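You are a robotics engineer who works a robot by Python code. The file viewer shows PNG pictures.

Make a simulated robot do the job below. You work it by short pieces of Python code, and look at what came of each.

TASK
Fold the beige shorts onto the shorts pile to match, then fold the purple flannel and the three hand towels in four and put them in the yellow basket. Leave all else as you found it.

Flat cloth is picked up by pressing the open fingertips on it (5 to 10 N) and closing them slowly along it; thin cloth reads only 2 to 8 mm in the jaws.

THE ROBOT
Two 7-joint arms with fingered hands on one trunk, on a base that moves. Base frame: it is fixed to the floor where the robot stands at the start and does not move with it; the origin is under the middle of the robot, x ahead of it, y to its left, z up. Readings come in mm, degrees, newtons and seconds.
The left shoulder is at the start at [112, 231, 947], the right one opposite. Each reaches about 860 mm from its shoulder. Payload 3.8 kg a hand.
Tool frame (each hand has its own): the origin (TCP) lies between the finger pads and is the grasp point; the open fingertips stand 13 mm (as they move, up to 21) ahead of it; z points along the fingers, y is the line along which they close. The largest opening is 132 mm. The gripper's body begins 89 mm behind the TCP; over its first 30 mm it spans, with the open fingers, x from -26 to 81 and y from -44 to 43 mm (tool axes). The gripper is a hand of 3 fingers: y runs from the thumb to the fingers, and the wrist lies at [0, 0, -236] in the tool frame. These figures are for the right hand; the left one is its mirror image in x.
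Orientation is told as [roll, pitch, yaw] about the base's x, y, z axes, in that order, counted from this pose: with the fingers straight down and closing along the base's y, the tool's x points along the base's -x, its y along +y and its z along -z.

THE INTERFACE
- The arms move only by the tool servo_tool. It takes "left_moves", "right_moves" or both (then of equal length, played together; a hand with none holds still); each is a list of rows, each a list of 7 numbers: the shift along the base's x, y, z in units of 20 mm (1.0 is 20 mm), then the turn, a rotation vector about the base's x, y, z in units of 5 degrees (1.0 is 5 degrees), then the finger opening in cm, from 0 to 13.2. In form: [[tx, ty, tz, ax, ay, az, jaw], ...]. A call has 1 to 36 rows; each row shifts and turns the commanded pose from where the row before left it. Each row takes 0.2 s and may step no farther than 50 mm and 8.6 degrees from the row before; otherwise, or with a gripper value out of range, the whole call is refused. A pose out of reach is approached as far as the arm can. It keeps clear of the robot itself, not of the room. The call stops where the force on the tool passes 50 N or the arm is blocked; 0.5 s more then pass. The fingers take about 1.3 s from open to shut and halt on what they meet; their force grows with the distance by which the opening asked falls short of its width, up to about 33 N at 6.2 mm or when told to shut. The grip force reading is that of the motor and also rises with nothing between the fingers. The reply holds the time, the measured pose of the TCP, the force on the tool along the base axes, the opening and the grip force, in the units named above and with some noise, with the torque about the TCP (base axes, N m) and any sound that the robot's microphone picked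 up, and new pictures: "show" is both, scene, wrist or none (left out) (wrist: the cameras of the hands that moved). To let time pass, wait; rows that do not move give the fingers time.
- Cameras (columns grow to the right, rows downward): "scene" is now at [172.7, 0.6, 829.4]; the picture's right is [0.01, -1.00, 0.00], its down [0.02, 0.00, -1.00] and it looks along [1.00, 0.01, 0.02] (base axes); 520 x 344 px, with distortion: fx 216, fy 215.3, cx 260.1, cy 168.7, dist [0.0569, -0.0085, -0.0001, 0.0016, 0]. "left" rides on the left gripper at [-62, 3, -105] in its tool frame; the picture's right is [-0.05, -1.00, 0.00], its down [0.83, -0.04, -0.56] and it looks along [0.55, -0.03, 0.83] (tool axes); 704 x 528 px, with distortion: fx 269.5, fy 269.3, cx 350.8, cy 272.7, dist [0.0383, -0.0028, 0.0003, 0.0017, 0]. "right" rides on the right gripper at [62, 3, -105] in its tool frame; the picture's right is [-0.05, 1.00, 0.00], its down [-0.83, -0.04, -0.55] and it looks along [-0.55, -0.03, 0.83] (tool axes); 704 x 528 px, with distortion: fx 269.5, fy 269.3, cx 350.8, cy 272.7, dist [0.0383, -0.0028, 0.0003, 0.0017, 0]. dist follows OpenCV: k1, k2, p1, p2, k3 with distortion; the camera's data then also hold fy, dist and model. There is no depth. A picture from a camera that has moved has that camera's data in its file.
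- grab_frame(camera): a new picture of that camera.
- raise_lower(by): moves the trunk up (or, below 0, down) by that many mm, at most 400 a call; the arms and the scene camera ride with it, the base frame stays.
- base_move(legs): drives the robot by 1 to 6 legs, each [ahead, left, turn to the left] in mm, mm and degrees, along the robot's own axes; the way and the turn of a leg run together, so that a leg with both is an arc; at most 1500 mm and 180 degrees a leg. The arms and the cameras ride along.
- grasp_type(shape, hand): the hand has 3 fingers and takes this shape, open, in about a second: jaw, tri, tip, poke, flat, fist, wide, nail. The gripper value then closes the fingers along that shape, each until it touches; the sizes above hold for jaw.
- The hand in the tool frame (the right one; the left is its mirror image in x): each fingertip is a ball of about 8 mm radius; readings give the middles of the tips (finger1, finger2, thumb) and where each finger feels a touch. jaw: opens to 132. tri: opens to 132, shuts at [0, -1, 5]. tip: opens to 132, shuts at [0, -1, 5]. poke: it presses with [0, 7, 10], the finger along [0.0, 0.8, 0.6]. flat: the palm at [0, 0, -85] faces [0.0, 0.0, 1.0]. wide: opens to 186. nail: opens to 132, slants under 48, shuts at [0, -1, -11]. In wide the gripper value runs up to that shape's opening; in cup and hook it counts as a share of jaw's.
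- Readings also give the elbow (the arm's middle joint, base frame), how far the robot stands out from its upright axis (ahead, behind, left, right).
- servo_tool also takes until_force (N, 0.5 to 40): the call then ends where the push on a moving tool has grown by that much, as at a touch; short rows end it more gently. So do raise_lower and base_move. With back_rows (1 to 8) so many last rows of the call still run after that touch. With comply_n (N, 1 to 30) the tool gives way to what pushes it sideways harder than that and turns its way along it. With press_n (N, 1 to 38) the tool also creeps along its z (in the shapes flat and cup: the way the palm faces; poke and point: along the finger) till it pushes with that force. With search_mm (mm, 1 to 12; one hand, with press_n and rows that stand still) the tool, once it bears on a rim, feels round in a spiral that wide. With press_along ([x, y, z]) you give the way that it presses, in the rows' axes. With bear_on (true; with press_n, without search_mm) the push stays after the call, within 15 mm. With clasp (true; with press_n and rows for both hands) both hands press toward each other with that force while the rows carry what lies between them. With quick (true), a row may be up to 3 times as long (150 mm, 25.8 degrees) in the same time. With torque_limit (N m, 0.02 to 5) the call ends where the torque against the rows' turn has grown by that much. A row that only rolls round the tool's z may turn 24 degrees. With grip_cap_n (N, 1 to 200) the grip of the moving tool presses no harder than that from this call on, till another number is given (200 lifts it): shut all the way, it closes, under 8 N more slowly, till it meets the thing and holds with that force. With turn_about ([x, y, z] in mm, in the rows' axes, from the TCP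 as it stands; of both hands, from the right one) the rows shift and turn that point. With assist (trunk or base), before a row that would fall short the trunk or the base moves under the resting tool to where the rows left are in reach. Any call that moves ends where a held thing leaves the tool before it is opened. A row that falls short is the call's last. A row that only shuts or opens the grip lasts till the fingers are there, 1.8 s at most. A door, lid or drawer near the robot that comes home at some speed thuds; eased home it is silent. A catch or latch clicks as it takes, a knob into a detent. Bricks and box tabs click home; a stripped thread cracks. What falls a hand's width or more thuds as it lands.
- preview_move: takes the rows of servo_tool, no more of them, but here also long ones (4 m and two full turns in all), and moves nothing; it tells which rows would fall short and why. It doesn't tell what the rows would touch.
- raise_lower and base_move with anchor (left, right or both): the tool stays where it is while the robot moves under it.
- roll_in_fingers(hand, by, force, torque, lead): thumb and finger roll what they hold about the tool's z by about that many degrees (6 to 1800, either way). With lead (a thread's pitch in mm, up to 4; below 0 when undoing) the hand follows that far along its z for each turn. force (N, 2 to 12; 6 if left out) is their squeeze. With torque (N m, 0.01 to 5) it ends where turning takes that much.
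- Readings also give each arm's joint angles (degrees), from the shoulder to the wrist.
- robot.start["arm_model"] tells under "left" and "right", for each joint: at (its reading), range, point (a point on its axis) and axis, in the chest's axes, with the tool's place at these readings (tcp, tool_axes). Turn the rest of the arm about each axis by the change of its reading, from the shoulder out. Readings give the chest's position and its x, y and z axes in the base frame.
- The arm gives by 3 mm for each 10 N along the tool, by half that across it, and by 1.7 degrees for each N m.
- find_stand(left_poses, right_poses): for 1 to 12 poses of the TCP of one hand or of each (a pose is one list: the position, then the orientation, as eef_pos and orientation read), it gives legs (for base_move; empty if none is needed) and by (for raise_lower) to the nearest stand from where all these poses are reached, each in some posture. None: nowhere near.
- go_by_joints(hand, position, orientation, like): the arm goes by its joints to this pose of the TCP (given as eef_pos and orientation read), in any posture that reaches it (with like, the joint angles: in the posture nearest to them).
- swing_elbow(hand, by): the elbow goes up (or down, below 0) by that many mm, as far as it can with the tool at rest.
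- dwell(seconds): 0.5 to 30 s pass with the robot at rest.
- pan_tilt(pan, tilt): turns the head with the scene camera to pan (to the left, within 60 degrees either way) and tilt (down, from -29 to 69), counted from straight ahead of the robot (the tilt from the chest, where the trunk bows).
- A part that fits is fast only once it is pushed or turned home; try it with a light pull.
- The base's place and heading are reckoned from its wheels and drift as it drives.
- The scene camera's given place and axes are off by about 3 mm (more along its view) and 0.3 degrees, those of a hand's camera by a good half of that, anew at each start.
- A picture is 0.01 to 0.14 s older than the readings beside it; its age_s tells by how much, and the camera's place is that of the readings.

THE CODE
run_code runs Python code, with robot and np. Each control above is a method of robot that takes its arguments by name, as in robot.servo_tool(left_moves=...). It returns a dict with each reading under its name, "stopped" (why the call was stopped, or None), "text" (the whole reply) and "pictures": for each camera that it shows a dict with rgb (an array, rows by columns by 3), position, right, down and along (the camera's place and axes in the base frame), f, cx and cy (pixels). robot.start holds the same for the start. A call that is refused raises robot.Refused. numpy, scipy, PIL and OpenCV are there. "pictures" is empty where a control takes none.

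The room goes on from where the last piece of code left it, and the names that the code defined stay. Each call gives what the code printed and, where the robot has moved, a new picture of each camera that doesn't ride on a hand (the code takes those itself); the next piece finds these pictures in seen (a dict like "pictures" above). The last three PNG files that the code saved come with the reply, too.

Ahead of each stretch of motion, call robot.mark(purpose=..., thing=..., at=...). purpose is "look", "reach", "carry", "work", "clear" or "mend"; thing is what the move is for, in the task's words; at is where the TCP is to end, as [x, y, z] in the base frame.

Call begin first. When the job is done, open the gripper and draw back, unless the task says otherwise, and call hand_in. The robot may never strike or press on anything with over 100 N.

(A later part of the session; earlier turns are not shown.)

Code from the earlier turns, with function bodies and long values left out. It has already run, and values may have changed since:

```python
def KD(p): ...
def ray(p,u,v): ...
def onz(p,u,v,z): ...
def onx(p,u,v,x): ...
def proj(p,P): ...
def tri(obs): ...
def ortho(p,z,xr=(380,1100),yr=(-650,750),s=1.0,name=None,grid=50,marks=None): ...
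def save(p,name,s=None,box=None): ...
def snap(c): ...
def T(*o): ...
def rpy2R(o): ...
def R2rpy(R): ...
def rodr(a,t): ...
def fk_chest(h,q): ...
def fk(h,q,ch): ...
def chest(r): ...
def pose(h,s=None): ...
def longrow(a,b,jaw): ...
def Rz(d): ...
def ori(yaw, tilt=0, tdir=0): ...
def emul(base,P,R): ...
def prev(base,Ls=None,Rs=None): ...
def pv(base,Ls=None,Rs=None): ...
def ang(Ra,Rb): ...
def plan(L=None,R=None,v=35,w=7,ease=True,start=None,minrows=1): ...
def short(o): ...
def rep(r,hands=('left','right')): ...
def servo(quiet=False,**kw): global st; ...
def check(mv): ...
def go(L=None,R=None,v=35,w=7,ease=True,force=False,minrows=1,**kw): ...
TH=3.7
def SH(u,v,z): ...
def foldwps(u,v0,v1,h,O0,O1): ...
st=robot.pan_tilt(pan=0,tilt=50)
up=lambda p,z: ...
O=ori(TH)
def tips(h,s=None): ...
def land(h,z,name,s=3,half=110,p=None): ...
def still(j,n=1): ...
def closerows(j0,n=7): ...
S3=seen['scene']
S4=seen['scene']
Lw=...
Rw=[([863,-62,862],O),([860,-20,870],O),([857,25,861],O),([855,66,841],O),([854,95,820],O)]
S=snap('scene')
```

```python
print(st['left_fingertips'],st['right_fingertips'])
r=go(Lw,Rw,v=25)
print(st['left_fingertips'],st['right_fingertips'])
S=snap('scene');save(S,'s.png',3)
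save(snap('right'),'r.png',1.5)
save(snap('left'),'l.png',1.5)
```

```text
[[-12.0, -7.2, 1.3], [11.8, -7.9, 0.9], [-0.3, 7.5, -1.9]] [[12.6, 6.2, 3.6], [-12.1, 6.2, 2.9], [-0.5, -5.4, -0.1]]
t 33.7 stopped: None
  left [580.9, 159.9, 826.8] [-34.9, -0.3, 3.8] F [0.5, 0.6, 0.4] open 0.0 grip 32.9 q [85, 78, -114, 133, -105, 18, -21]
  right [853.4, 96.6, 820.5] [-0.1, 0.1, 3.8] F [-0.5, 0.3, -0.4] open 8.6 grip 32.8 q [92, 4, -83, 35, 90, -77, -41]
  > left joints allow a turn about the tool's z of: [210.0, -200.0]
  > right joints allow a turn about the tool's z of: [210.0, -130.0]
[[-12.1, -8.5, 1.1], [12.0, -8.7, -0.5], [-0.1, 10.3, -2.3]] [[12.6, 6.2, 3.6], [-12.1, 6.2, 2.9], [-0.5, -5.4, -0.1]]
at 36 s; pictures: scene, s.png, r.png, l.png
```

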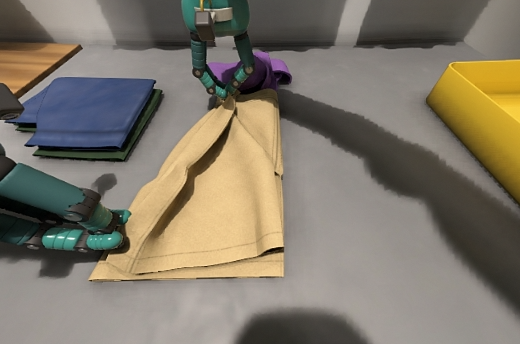

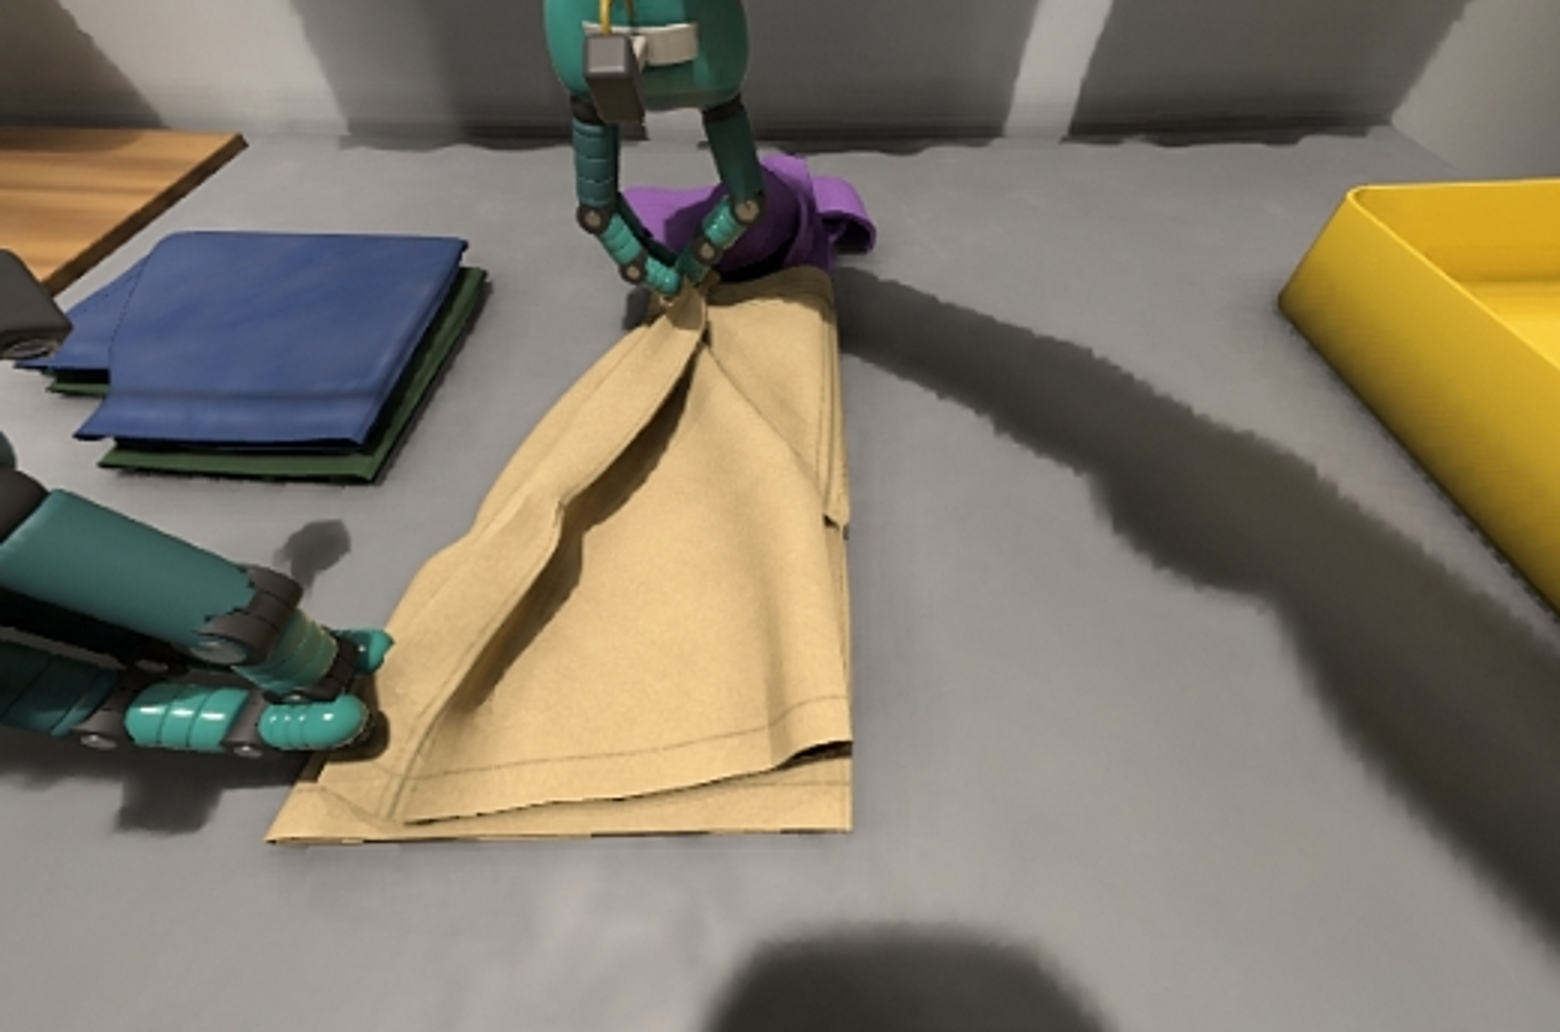

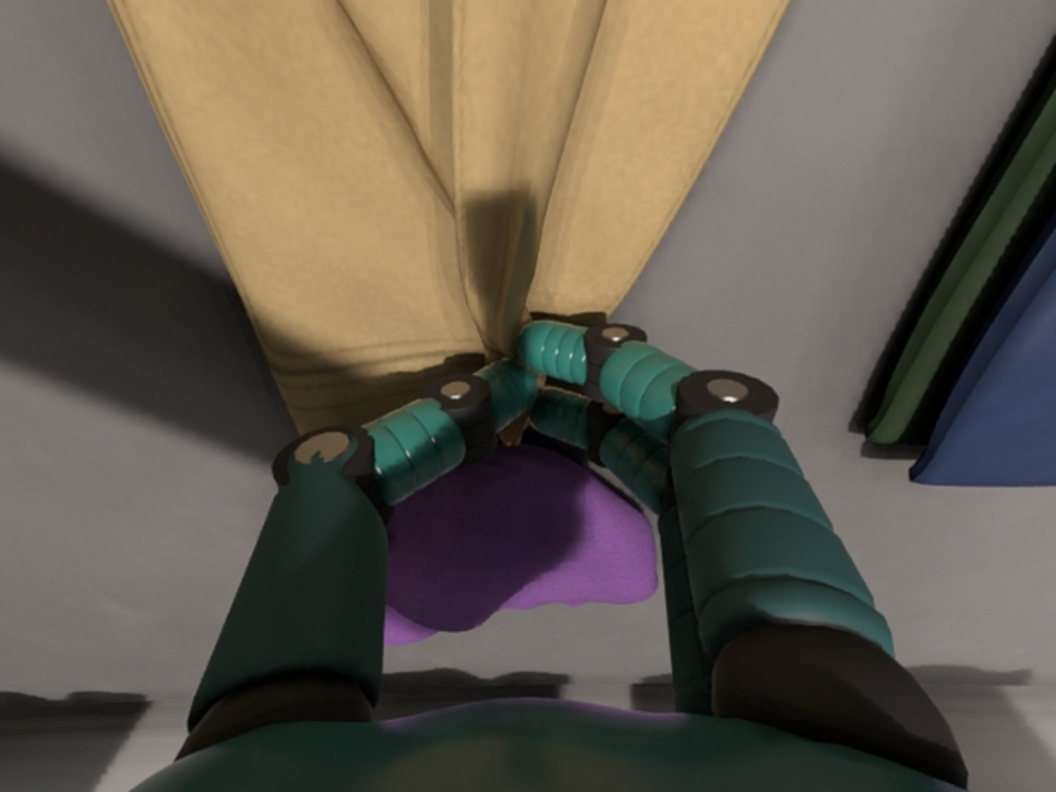

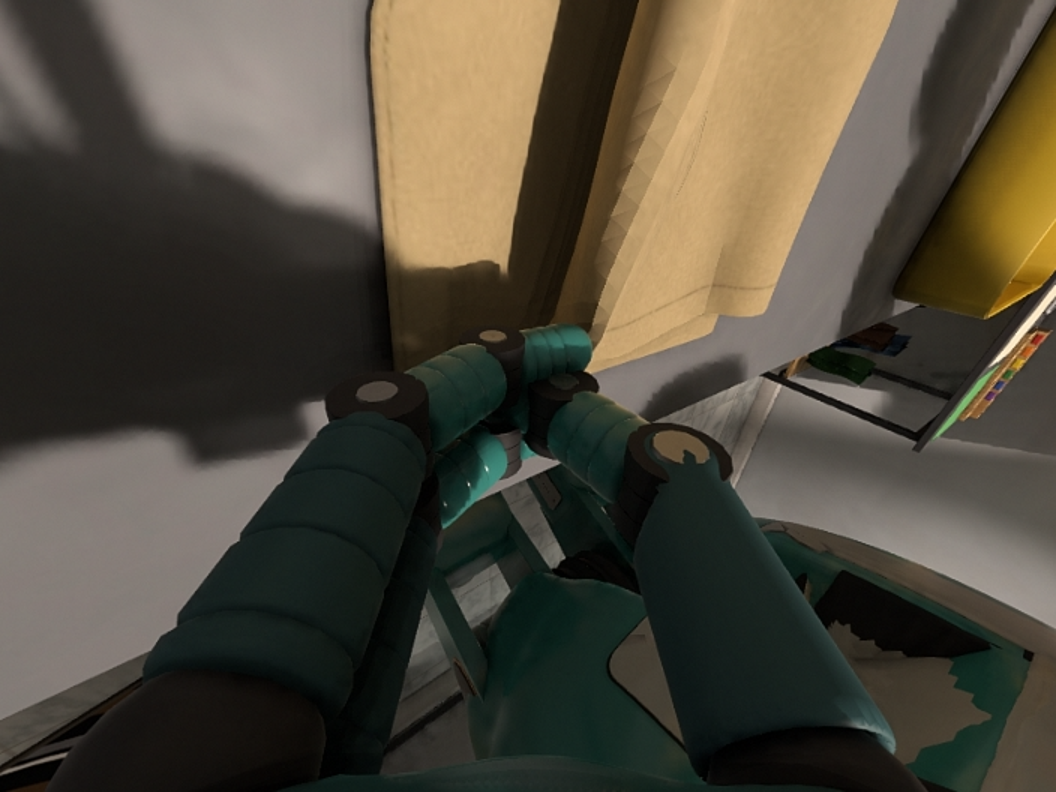

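```python
OL=ori(TH,30,-86)
robot.mark(purpose='clear',thing='beige shorts',at=[845,110,870])
r=go([([577,168,815],OL,0)],[([851,101,806],O,0)],v=10)
r=go([([577,178,820],OL,2.5),([585,200,880],ori(TH,15,-86),4.5)],[([851,110,810],O,2.5),([840,100,880],O,4.5)],v=16)
S=snap('scene');save(S,'s.png',3)
ortho(S,790,xr=(480,1000),yr=(-250,350),s=2,name='o1.png')
save(snap('right'),'r.png',1.5)
```

```text
t 38.2 stopped: None
  left [576.8, 167.7, 814.6] [-30.0, -0.3, 3.8] F [0.8, -0.7, 0.7] open 0.0 grip 33.2 q [83, 77, -112, 134, -113, 25, -12]
  right [851.8, 100.9, 806.7] [0.0, 0.1, 3.8] F [-1.8, -0.4, 1.4] open 8.5 grip 33.1 q [91, 2, -83, 31, 89, -76, -42]
  > left joints allow a turn about the tool's z of: [210.0, -190.0]
  > right joints allow a turn about the tool's z of: [210.0, -130.0]
t 41.0 stopped: None
  left [584.8, 201.6, 880.0] [-15.4, 0.2, 3.8] F [-0.6, -0.4, -0.2] open 49.2 grip 0.0 q [99, 80, -112, 141, -100, 45, -11]
  right [841.5, 98.6, 880.3] [0.0, -0.1, 3.3] F [0.1, 0.0, 0.0] open 44.8 grip 0.1 q [96, 11, -82, 49, 92, -81, -33]
  > left joints allow a turn about the tool's z of: [160.0, -180.0]
  > right joints allow a turn about the tool's z of: [200.0, -140.0]
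at 42 s; pictures: scene, s.png, o1.png, r.png
```

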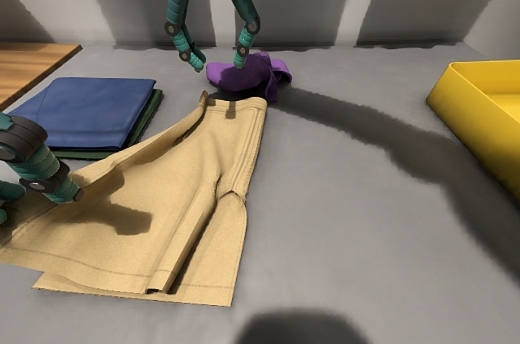

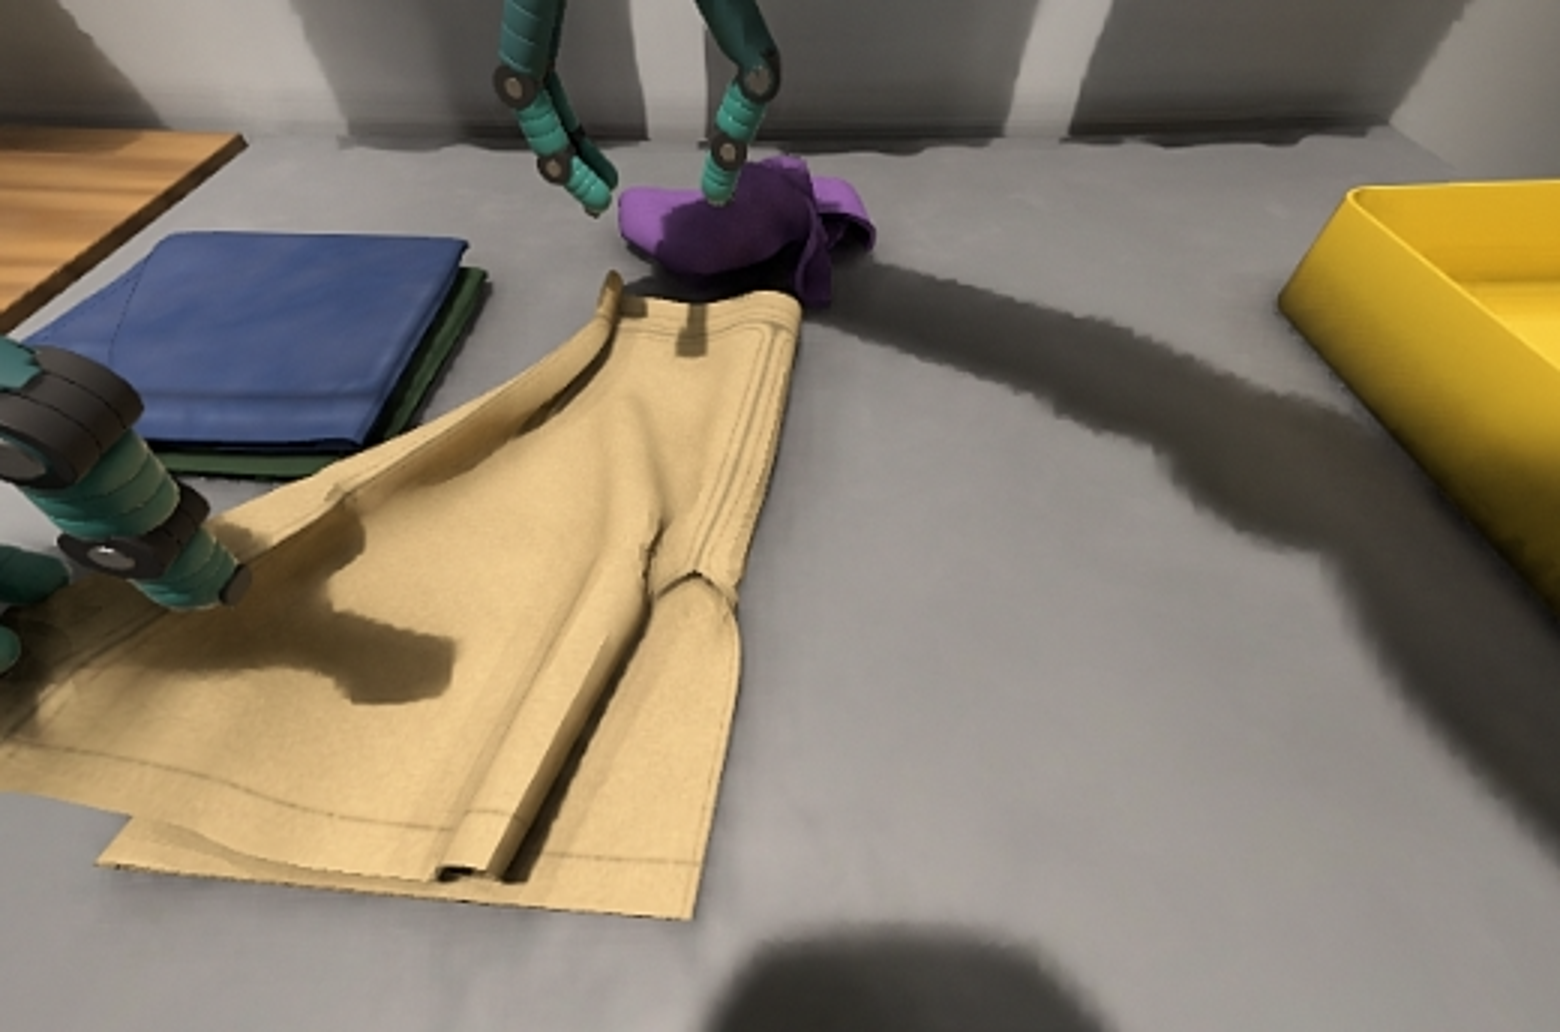

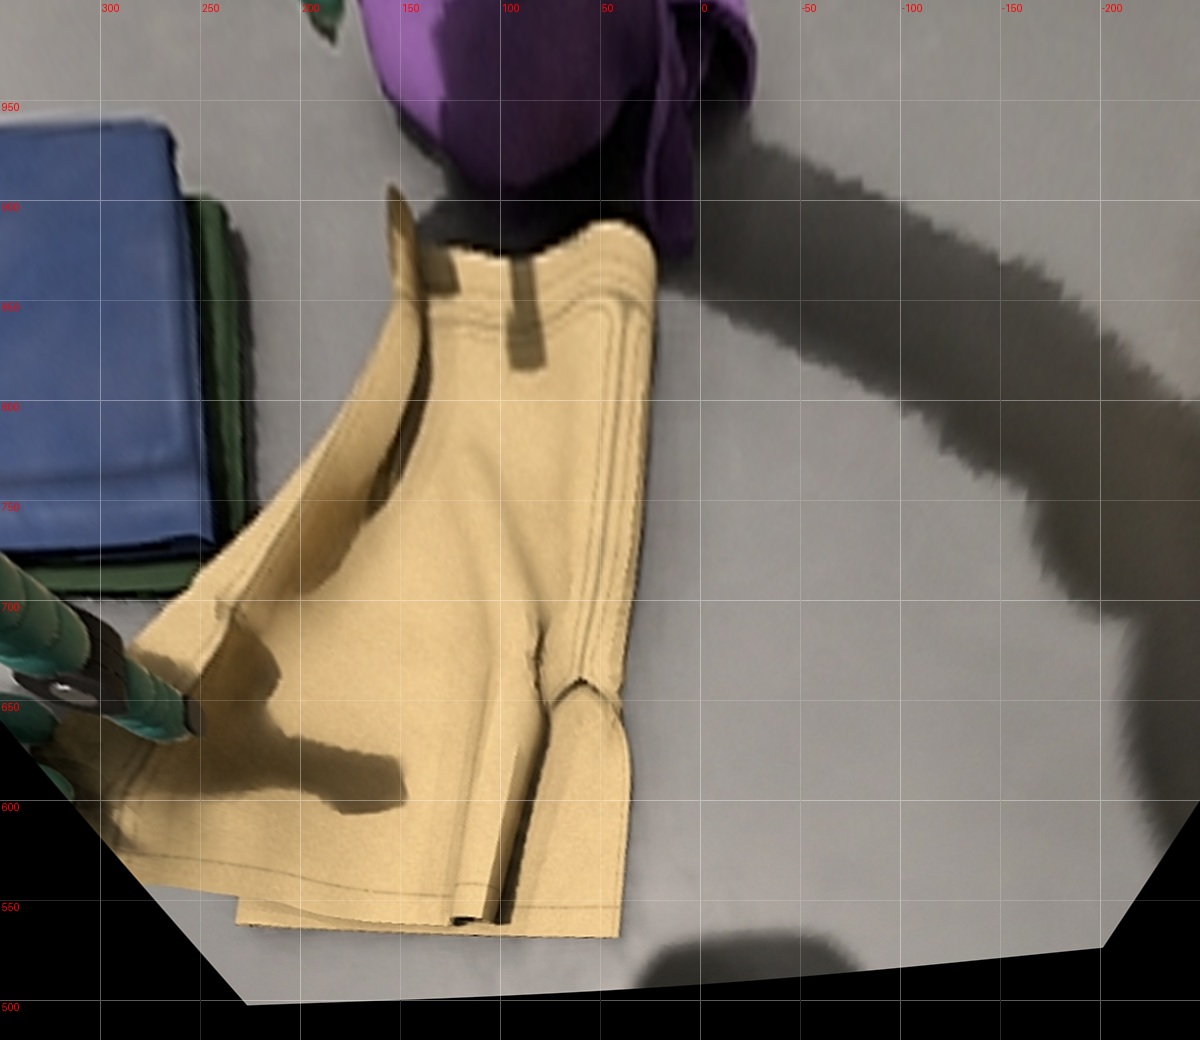

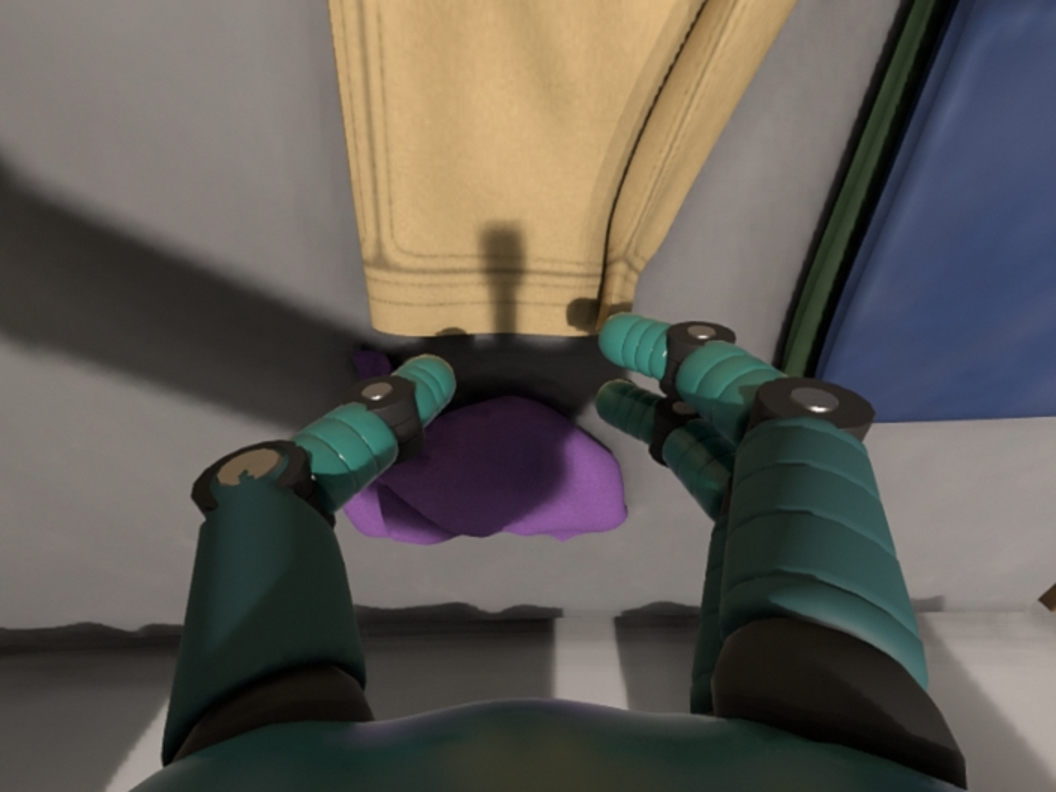

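```python
p=snap('left');save(p,'l.png',2);save(p,'l2.png',box=(200,130,500,355))
save(S,'z.png',box=(0,100,130,300))
print(st['text'])
```

```text
t: 41.0
left_eef_pos: [584.8, 201.6, 880.0]
left_orientation: [-15.4, 0.2, 3.8]
left_wrist_force: [-0.6, -0.4, -0.2]
left_torque: [-0.01, 0.0, 0.02]
left_opening: 49.2
left_grip_force: 0.0
left_shape: jaw
left_fingertips: [[-12.0, 38.9, 4.3], [11.5, 29.9, 5.3], [-0.7, -30.9, 4.0]]
left_joint angles: [99.4, 80.2, -111.8, 140.6, -100.0, 44.6, -11.1]
left_elbow: [496.2, 505.6, 1265.5]
right_eef_pos: [841.5, 98.6, 880.3]
right_orientation: [0.0, -0.1, 3.3]
right_wrist_force: [0.1, 0.0, 0.0]
right_torque: [0.02, -0.01, -0.03]
right_opening: 44.8
right_grip_force: 0.1
right_shape: jaw
right_fingertips: [[11.2, 30.2, 4.6], [-12.1, 30.5, 4.9], [0.2, -31.7, 4.0]]
right_joint angles: [96.3, 10.9, -81.5, 48.6, 91.7, -80.8, -32.9]
right_elbow: [669.7, -141.5, 1164.2]
left joints allow a turn about the tool's z of: [160.0, -180.0]
right joints allow a turn about the tool's z of: [200.0, -140.0]
trunk travel left (down, up): [-475.0, 6.0]
robot x, y, heading: [318.9, -3.4, 3.9]
stands out: [583.0, 280.0, 567.0, 311.0]
chest position: [302.1, -1.8, 1179.2]
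chest axes: [[0.9858, 0.0647, -0.1547], [-0.0655, 0.9979, -0.0001], [0.1544, 0.0102, 0.988]]
head pan, tilt: [0.0, 49.9]
at 42 s; pictures: l.png, l2.png, z.png
```

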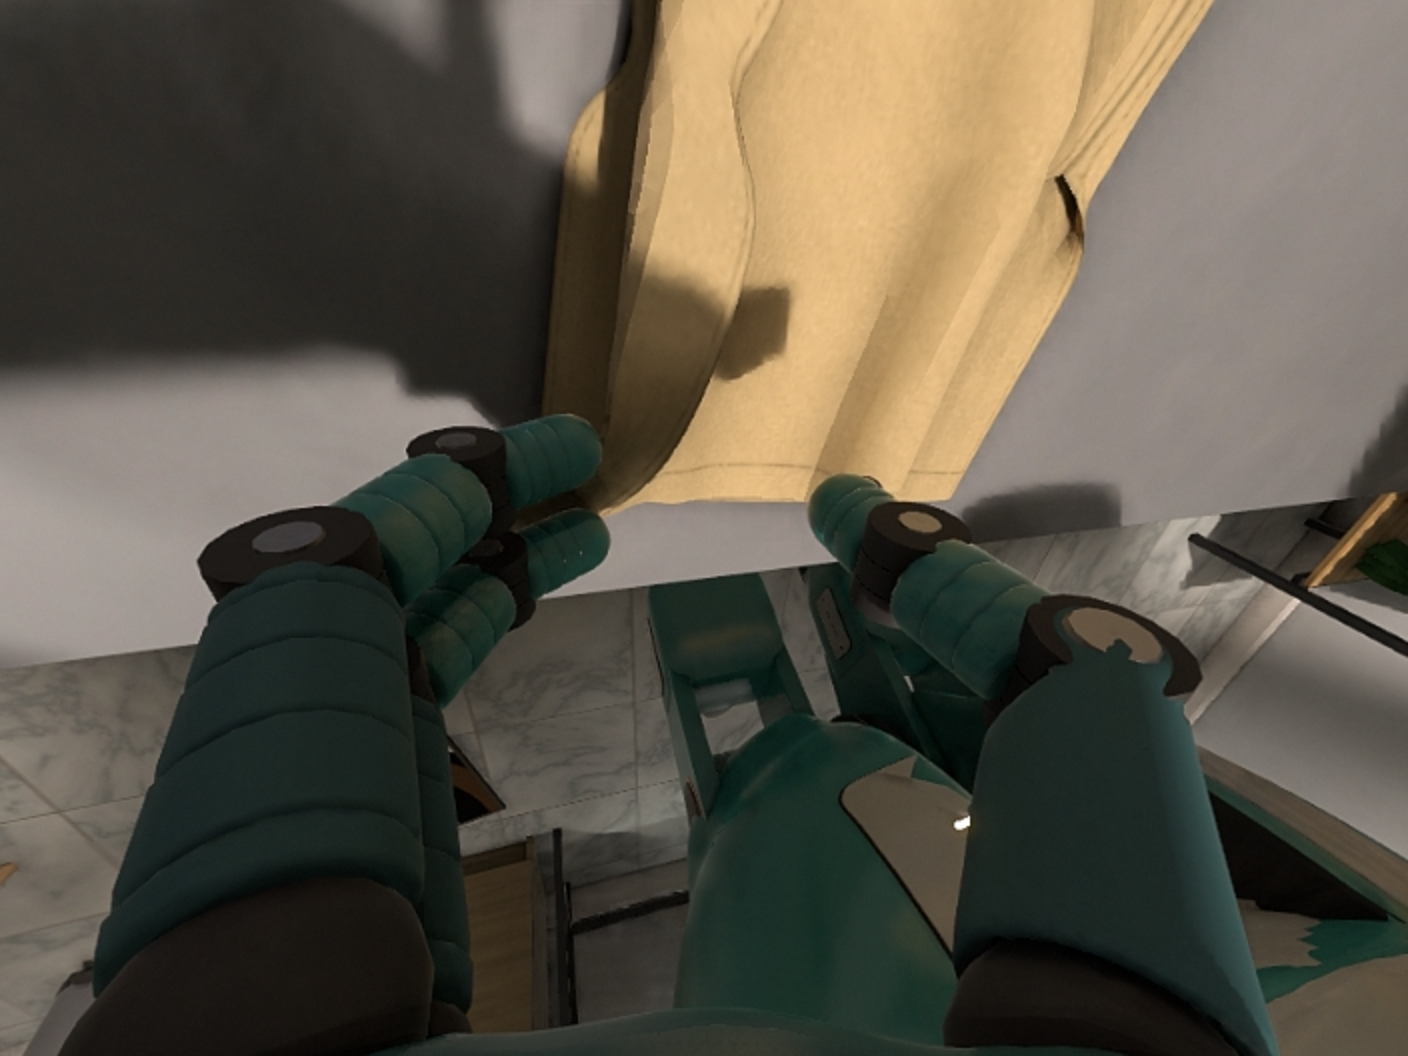

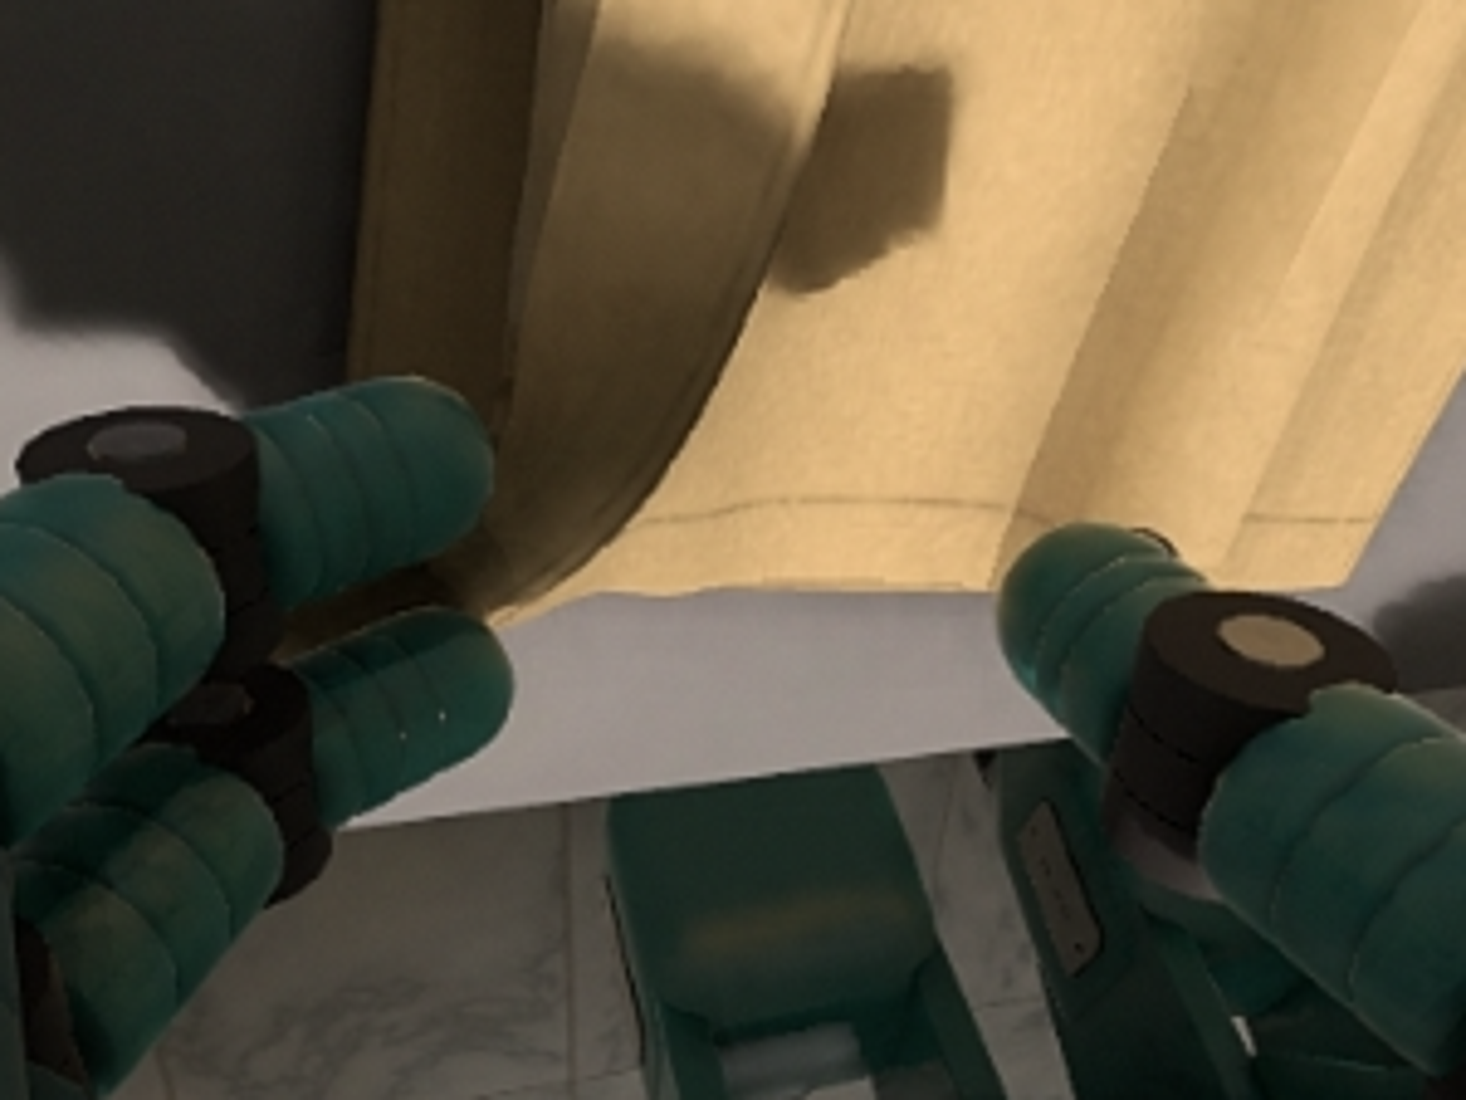

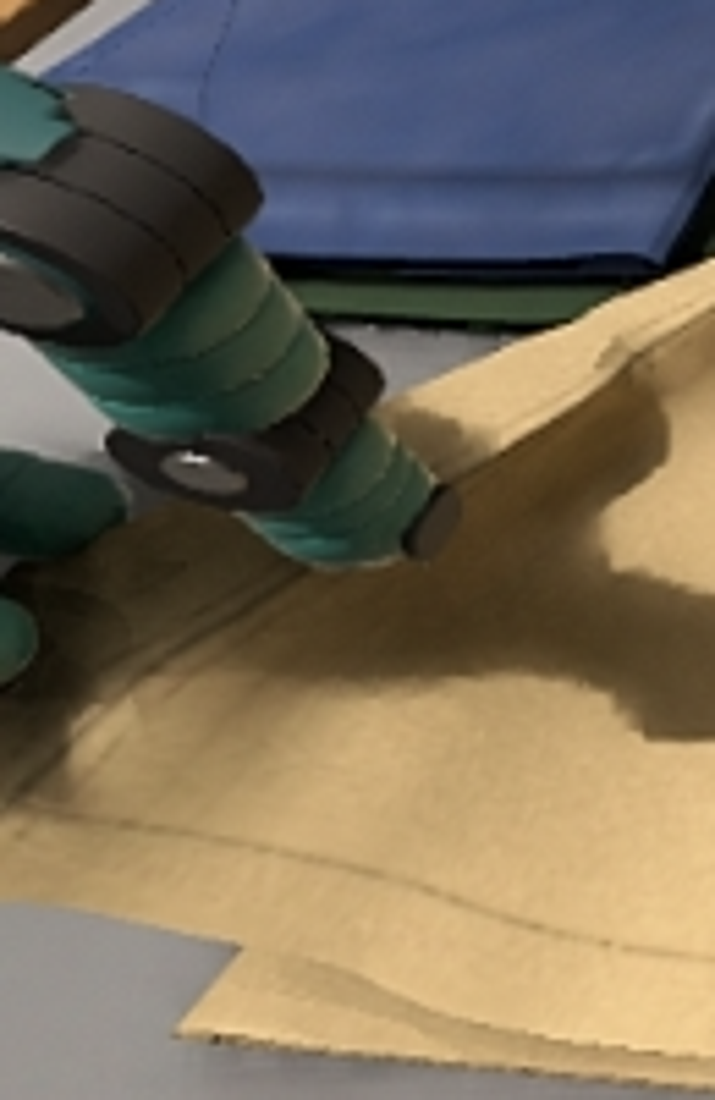

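```python
robot.mark(purpose='mend',thing='beige shorts',at=[580,125,880])
r=go([([580,125,880],ori(TH,0,-86),13.2)],v=20)
save(snap('left'),'l0.png',1.5)
st=robot.grasp_type(shape='tip',hand='left');rep(st,['left']);print(st['left_fingertips'])
save(snap('left'),'l.png',1.5)
```

```text
t 43.5 stopped: None
  left [580.2, 124.8, 879.6] [0.1, -0.2, 3.9] F [-0.3, -0.5, 0.2] open 122.6 grip 0.1 q [105, 51, -106, 137, -100, 61, 17]
  > left joints allow a turn about the tool's z of: [190.0, -160.0]
t 44.7 stopped: None
  left [580.2, 124.9, 879.5] [0.0, -0.2, 3.8] F [0.4, -0.3, -0.5] open 130.9 grip 0.0 q [105, 51, -106, 137, -100, 61, 17]
[[-11.3, 73.3, 5.2], [11.8, 73.1, 5.1], [0.0, -75.2, 4.2]]
at 45 s; pictures: scene, l0.png, l.png
```

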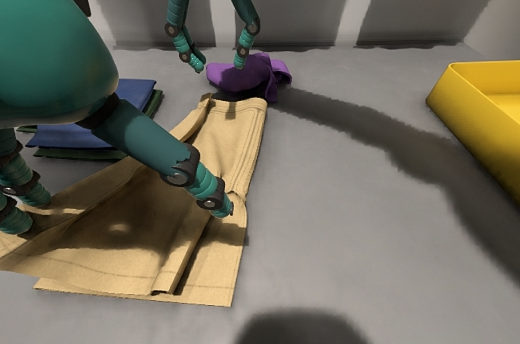

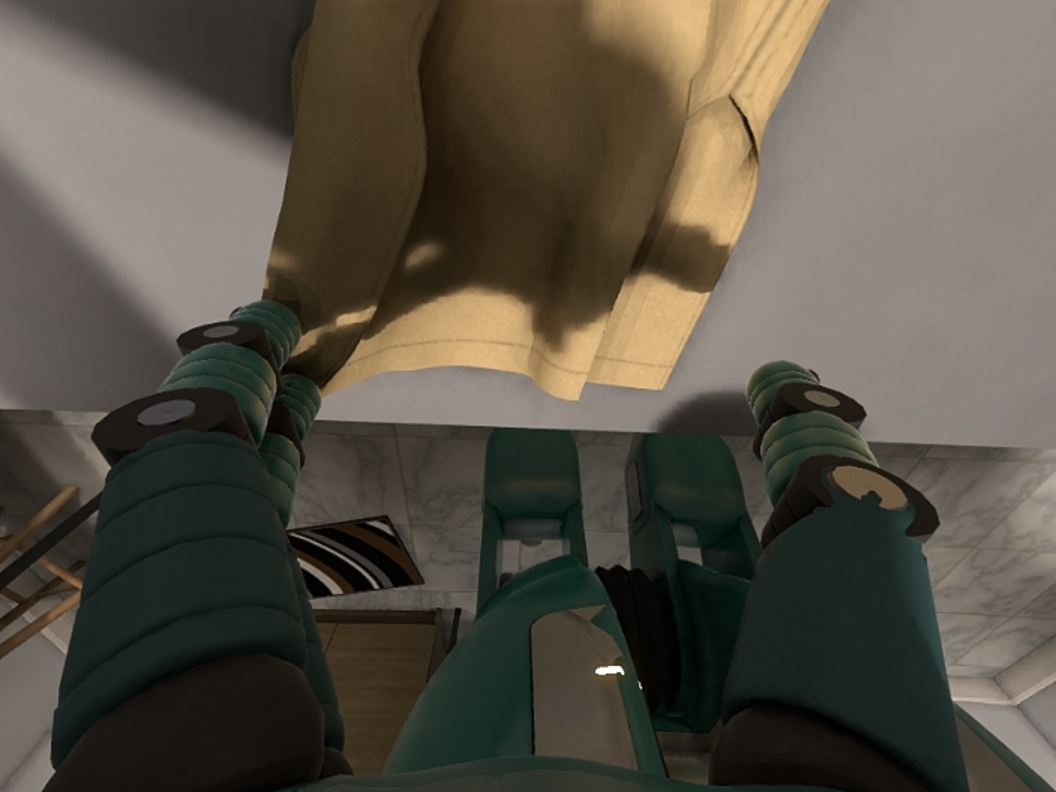

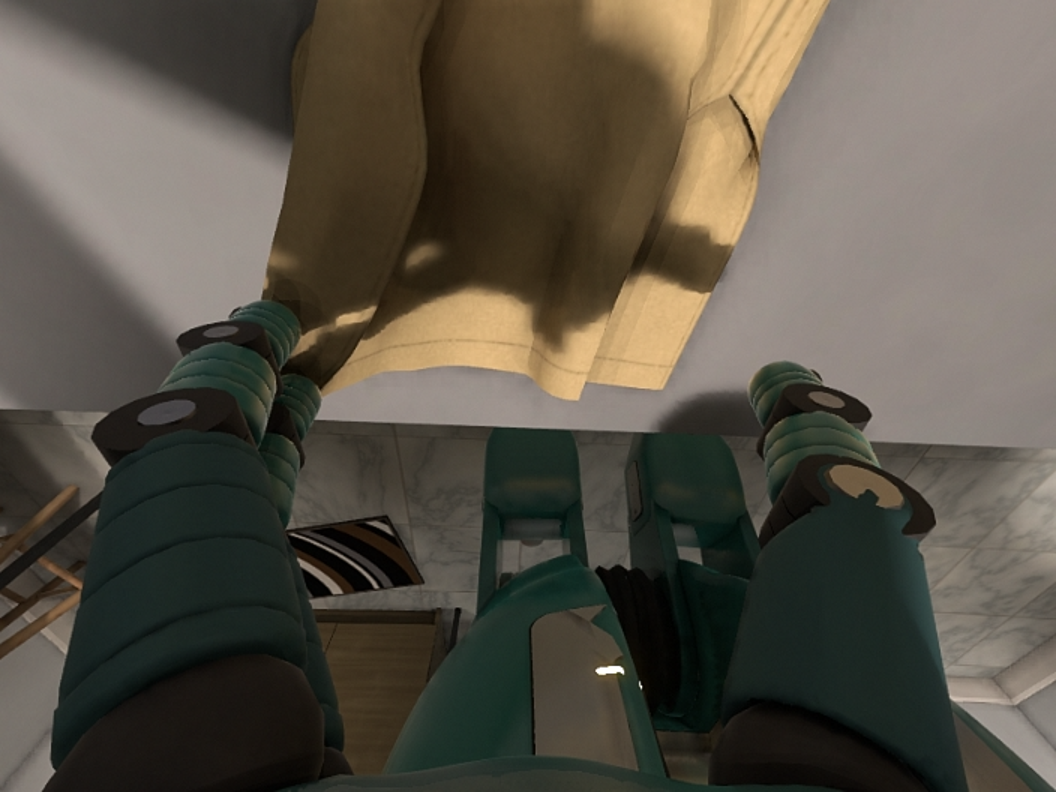

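```python
robot.mark(purpose='look',thing='beige shorts',at=[580,125,880])
st=robot.pan_tilt(pan=20,tilt=52)
S=st['pictures']['scene'];uv=proj(S,tips('left'));print(uv)
u,v=uv[:2].mean(0).astype(int)
save(S,'z.png',box=(max(u-70,0),v-60,max(u-70,0)+160,v+70))
save(snap('left'),'l.png',box=(100,170,300,320))
```

```text
[[147.4 142.5]
 [131.1 159.3]
 [290.6 195.4]]
at 46 s; pictures: scene, z.png, l.png
```

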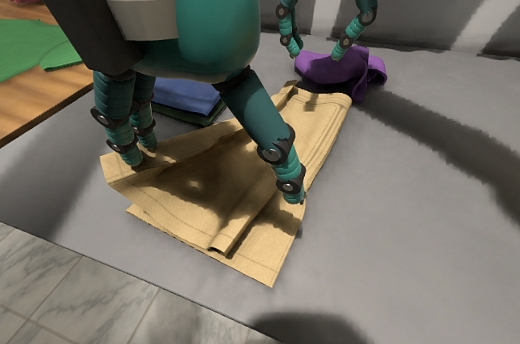

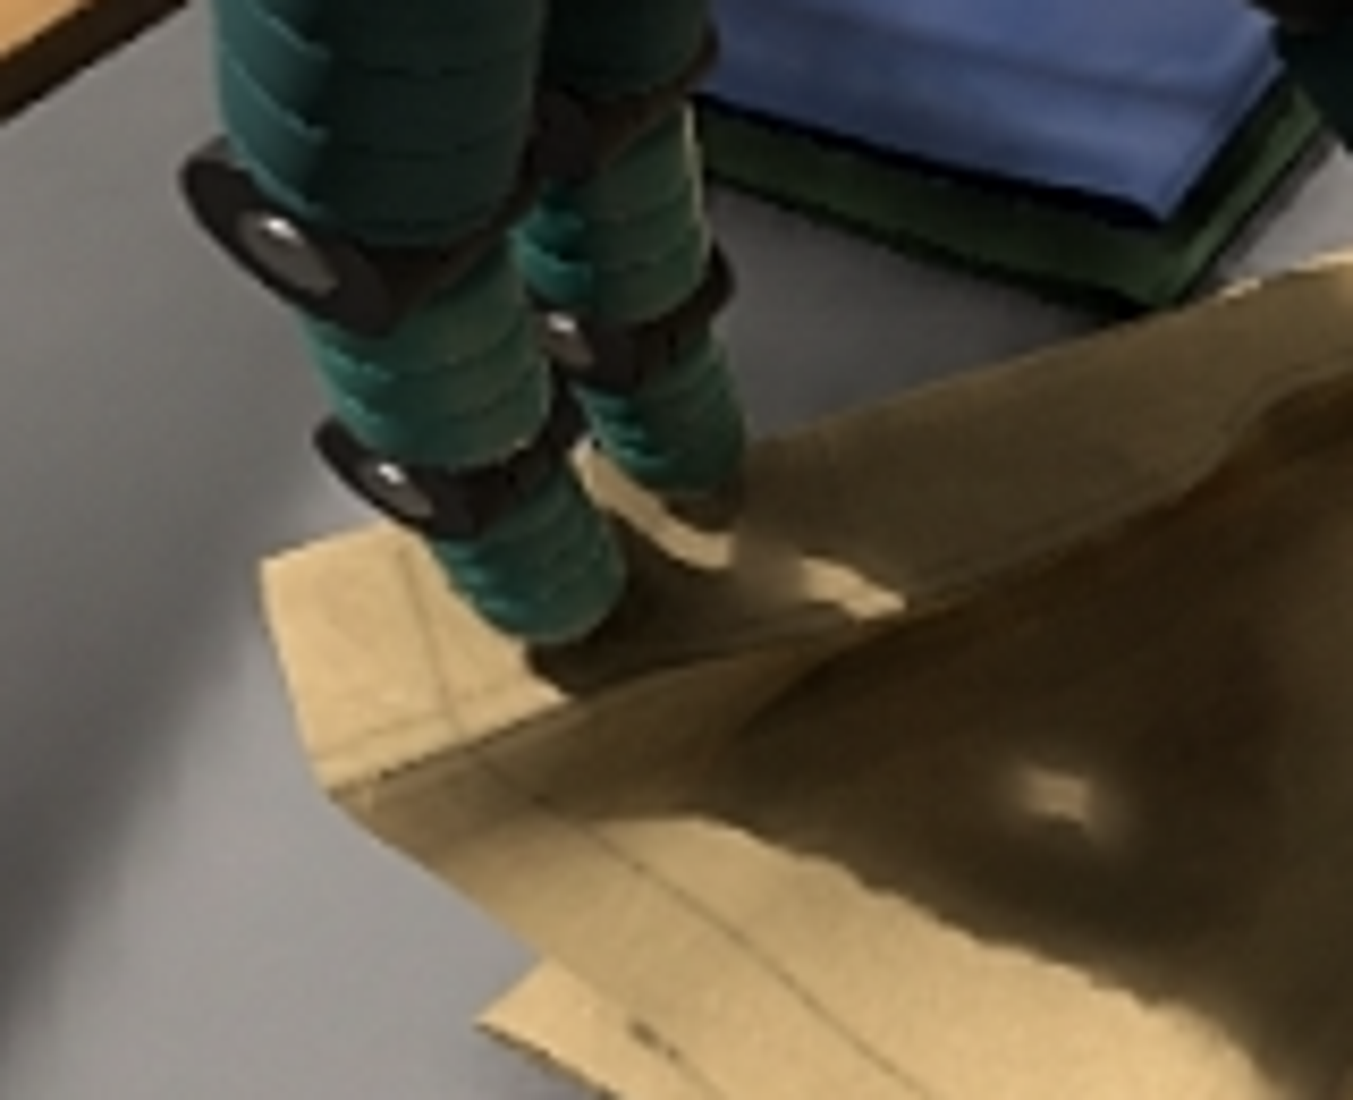

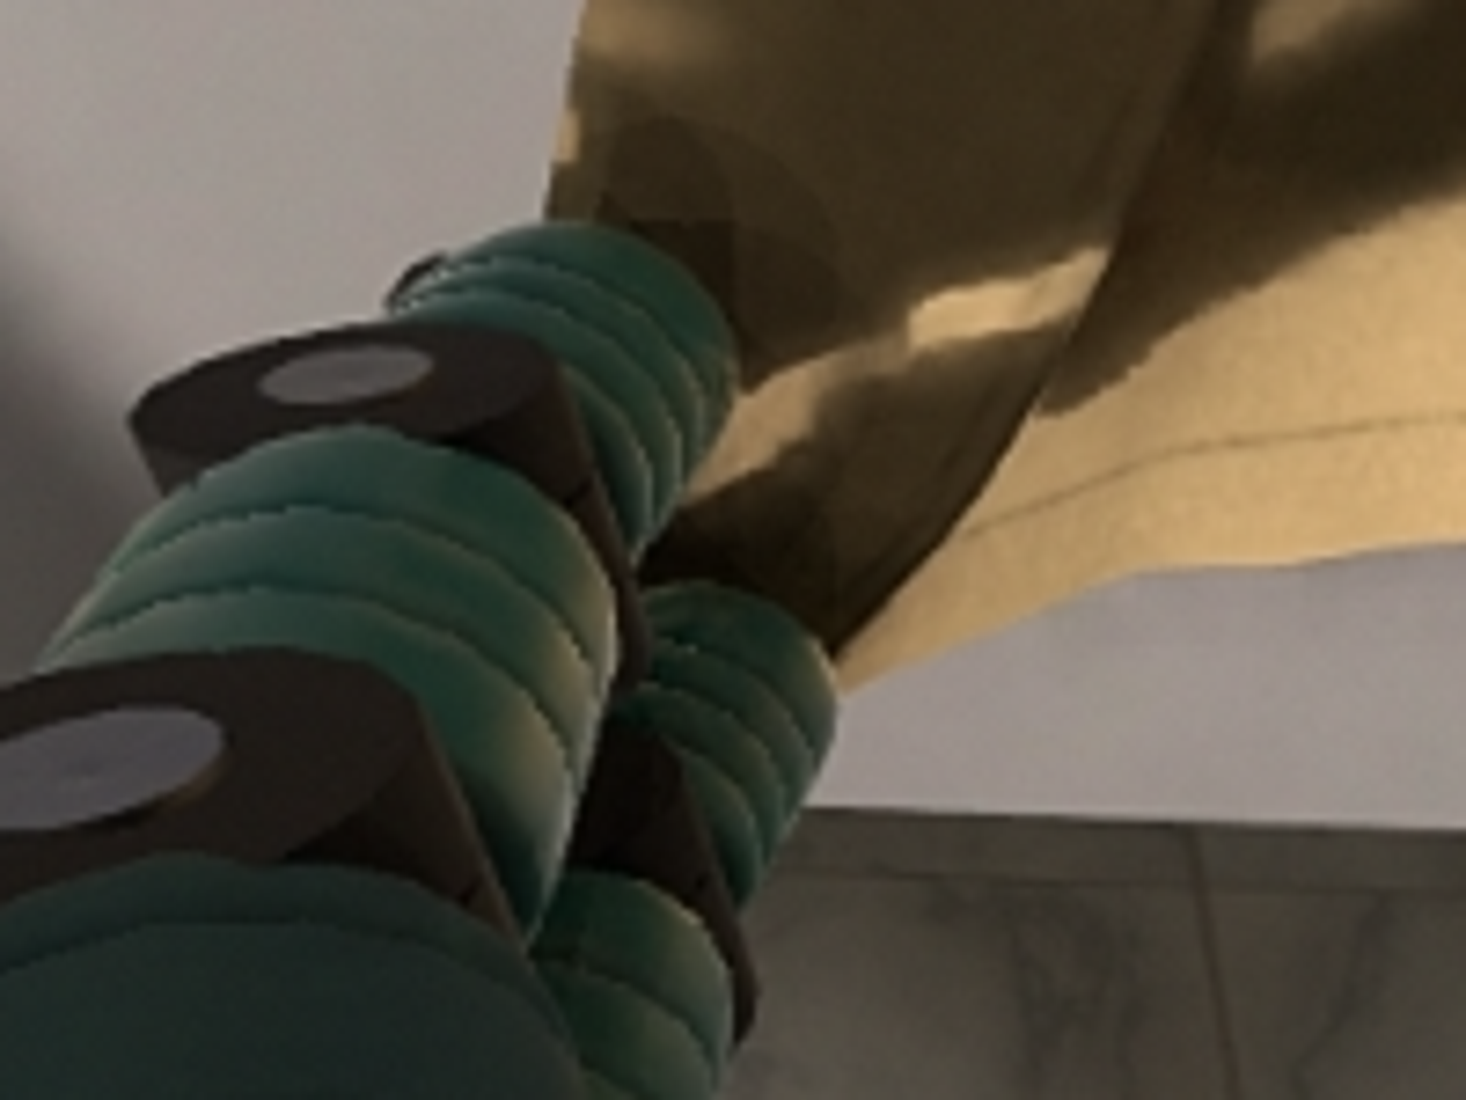

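```python
robot.mark(purpose='mend',thing='beige shorts',at=[600,112,800])
OP=ori(TH+90,10,TH+90)
Lw=[([578,165,882],ori(TH,14,-86),6.0),([576,180,880],ori(TH,25,-86),4.0),([576,182,878],ori(TH,25,-86),4.0)]
Rw=[([720,70,900],ori(TH+45,5,TH+90),5.5),([605,100,850],OP,6.0),([600,112,806],OP,6.0)]
r=go(Lw,Rw,v=30)
r=servo(right_moves=still(6,5),press_n=9,press_along=[0,0,-1],bear_on=True)
save(snap('left'),'l.png',1.5);save(snap('scene'),'s.png',3)
```

```text
t 49.8 stopped: None
  left [575.8, 181.4, 879.1] [-24.5, -0.1, 3.4] F [-0.4, 0.0, -0.7] open 39.5 grip 0.0 q [95, 83, -112, 141, -100, 35, -16]
  right [598.6, 113.5, 806.6] [0.1, -10.1, 94.1] F [0.1, -0.2, 0.3] open 59.1 grip 0.1 q [87, 20, -91, 106, 71, -66, -72]
  > left joints allow a turn about the tool's z of: [170.0, -190.0]
  > right joints allow a turn about the tool's z of: [280.0, -100.0]
t 51.0 stopped: None
  right [599.7, 113.1, 798.5] [0.3, -10.2, 93.9] F [0.5, -0.8, 10.2] open 59.5 grip 0.1 q [86, 19, -91, 105, 70, -65, -73]
  > right joints allow a turn about the tool's z of: [290.0, -100.0]
at 51 s; pictures: scene, l.png, s.png
```

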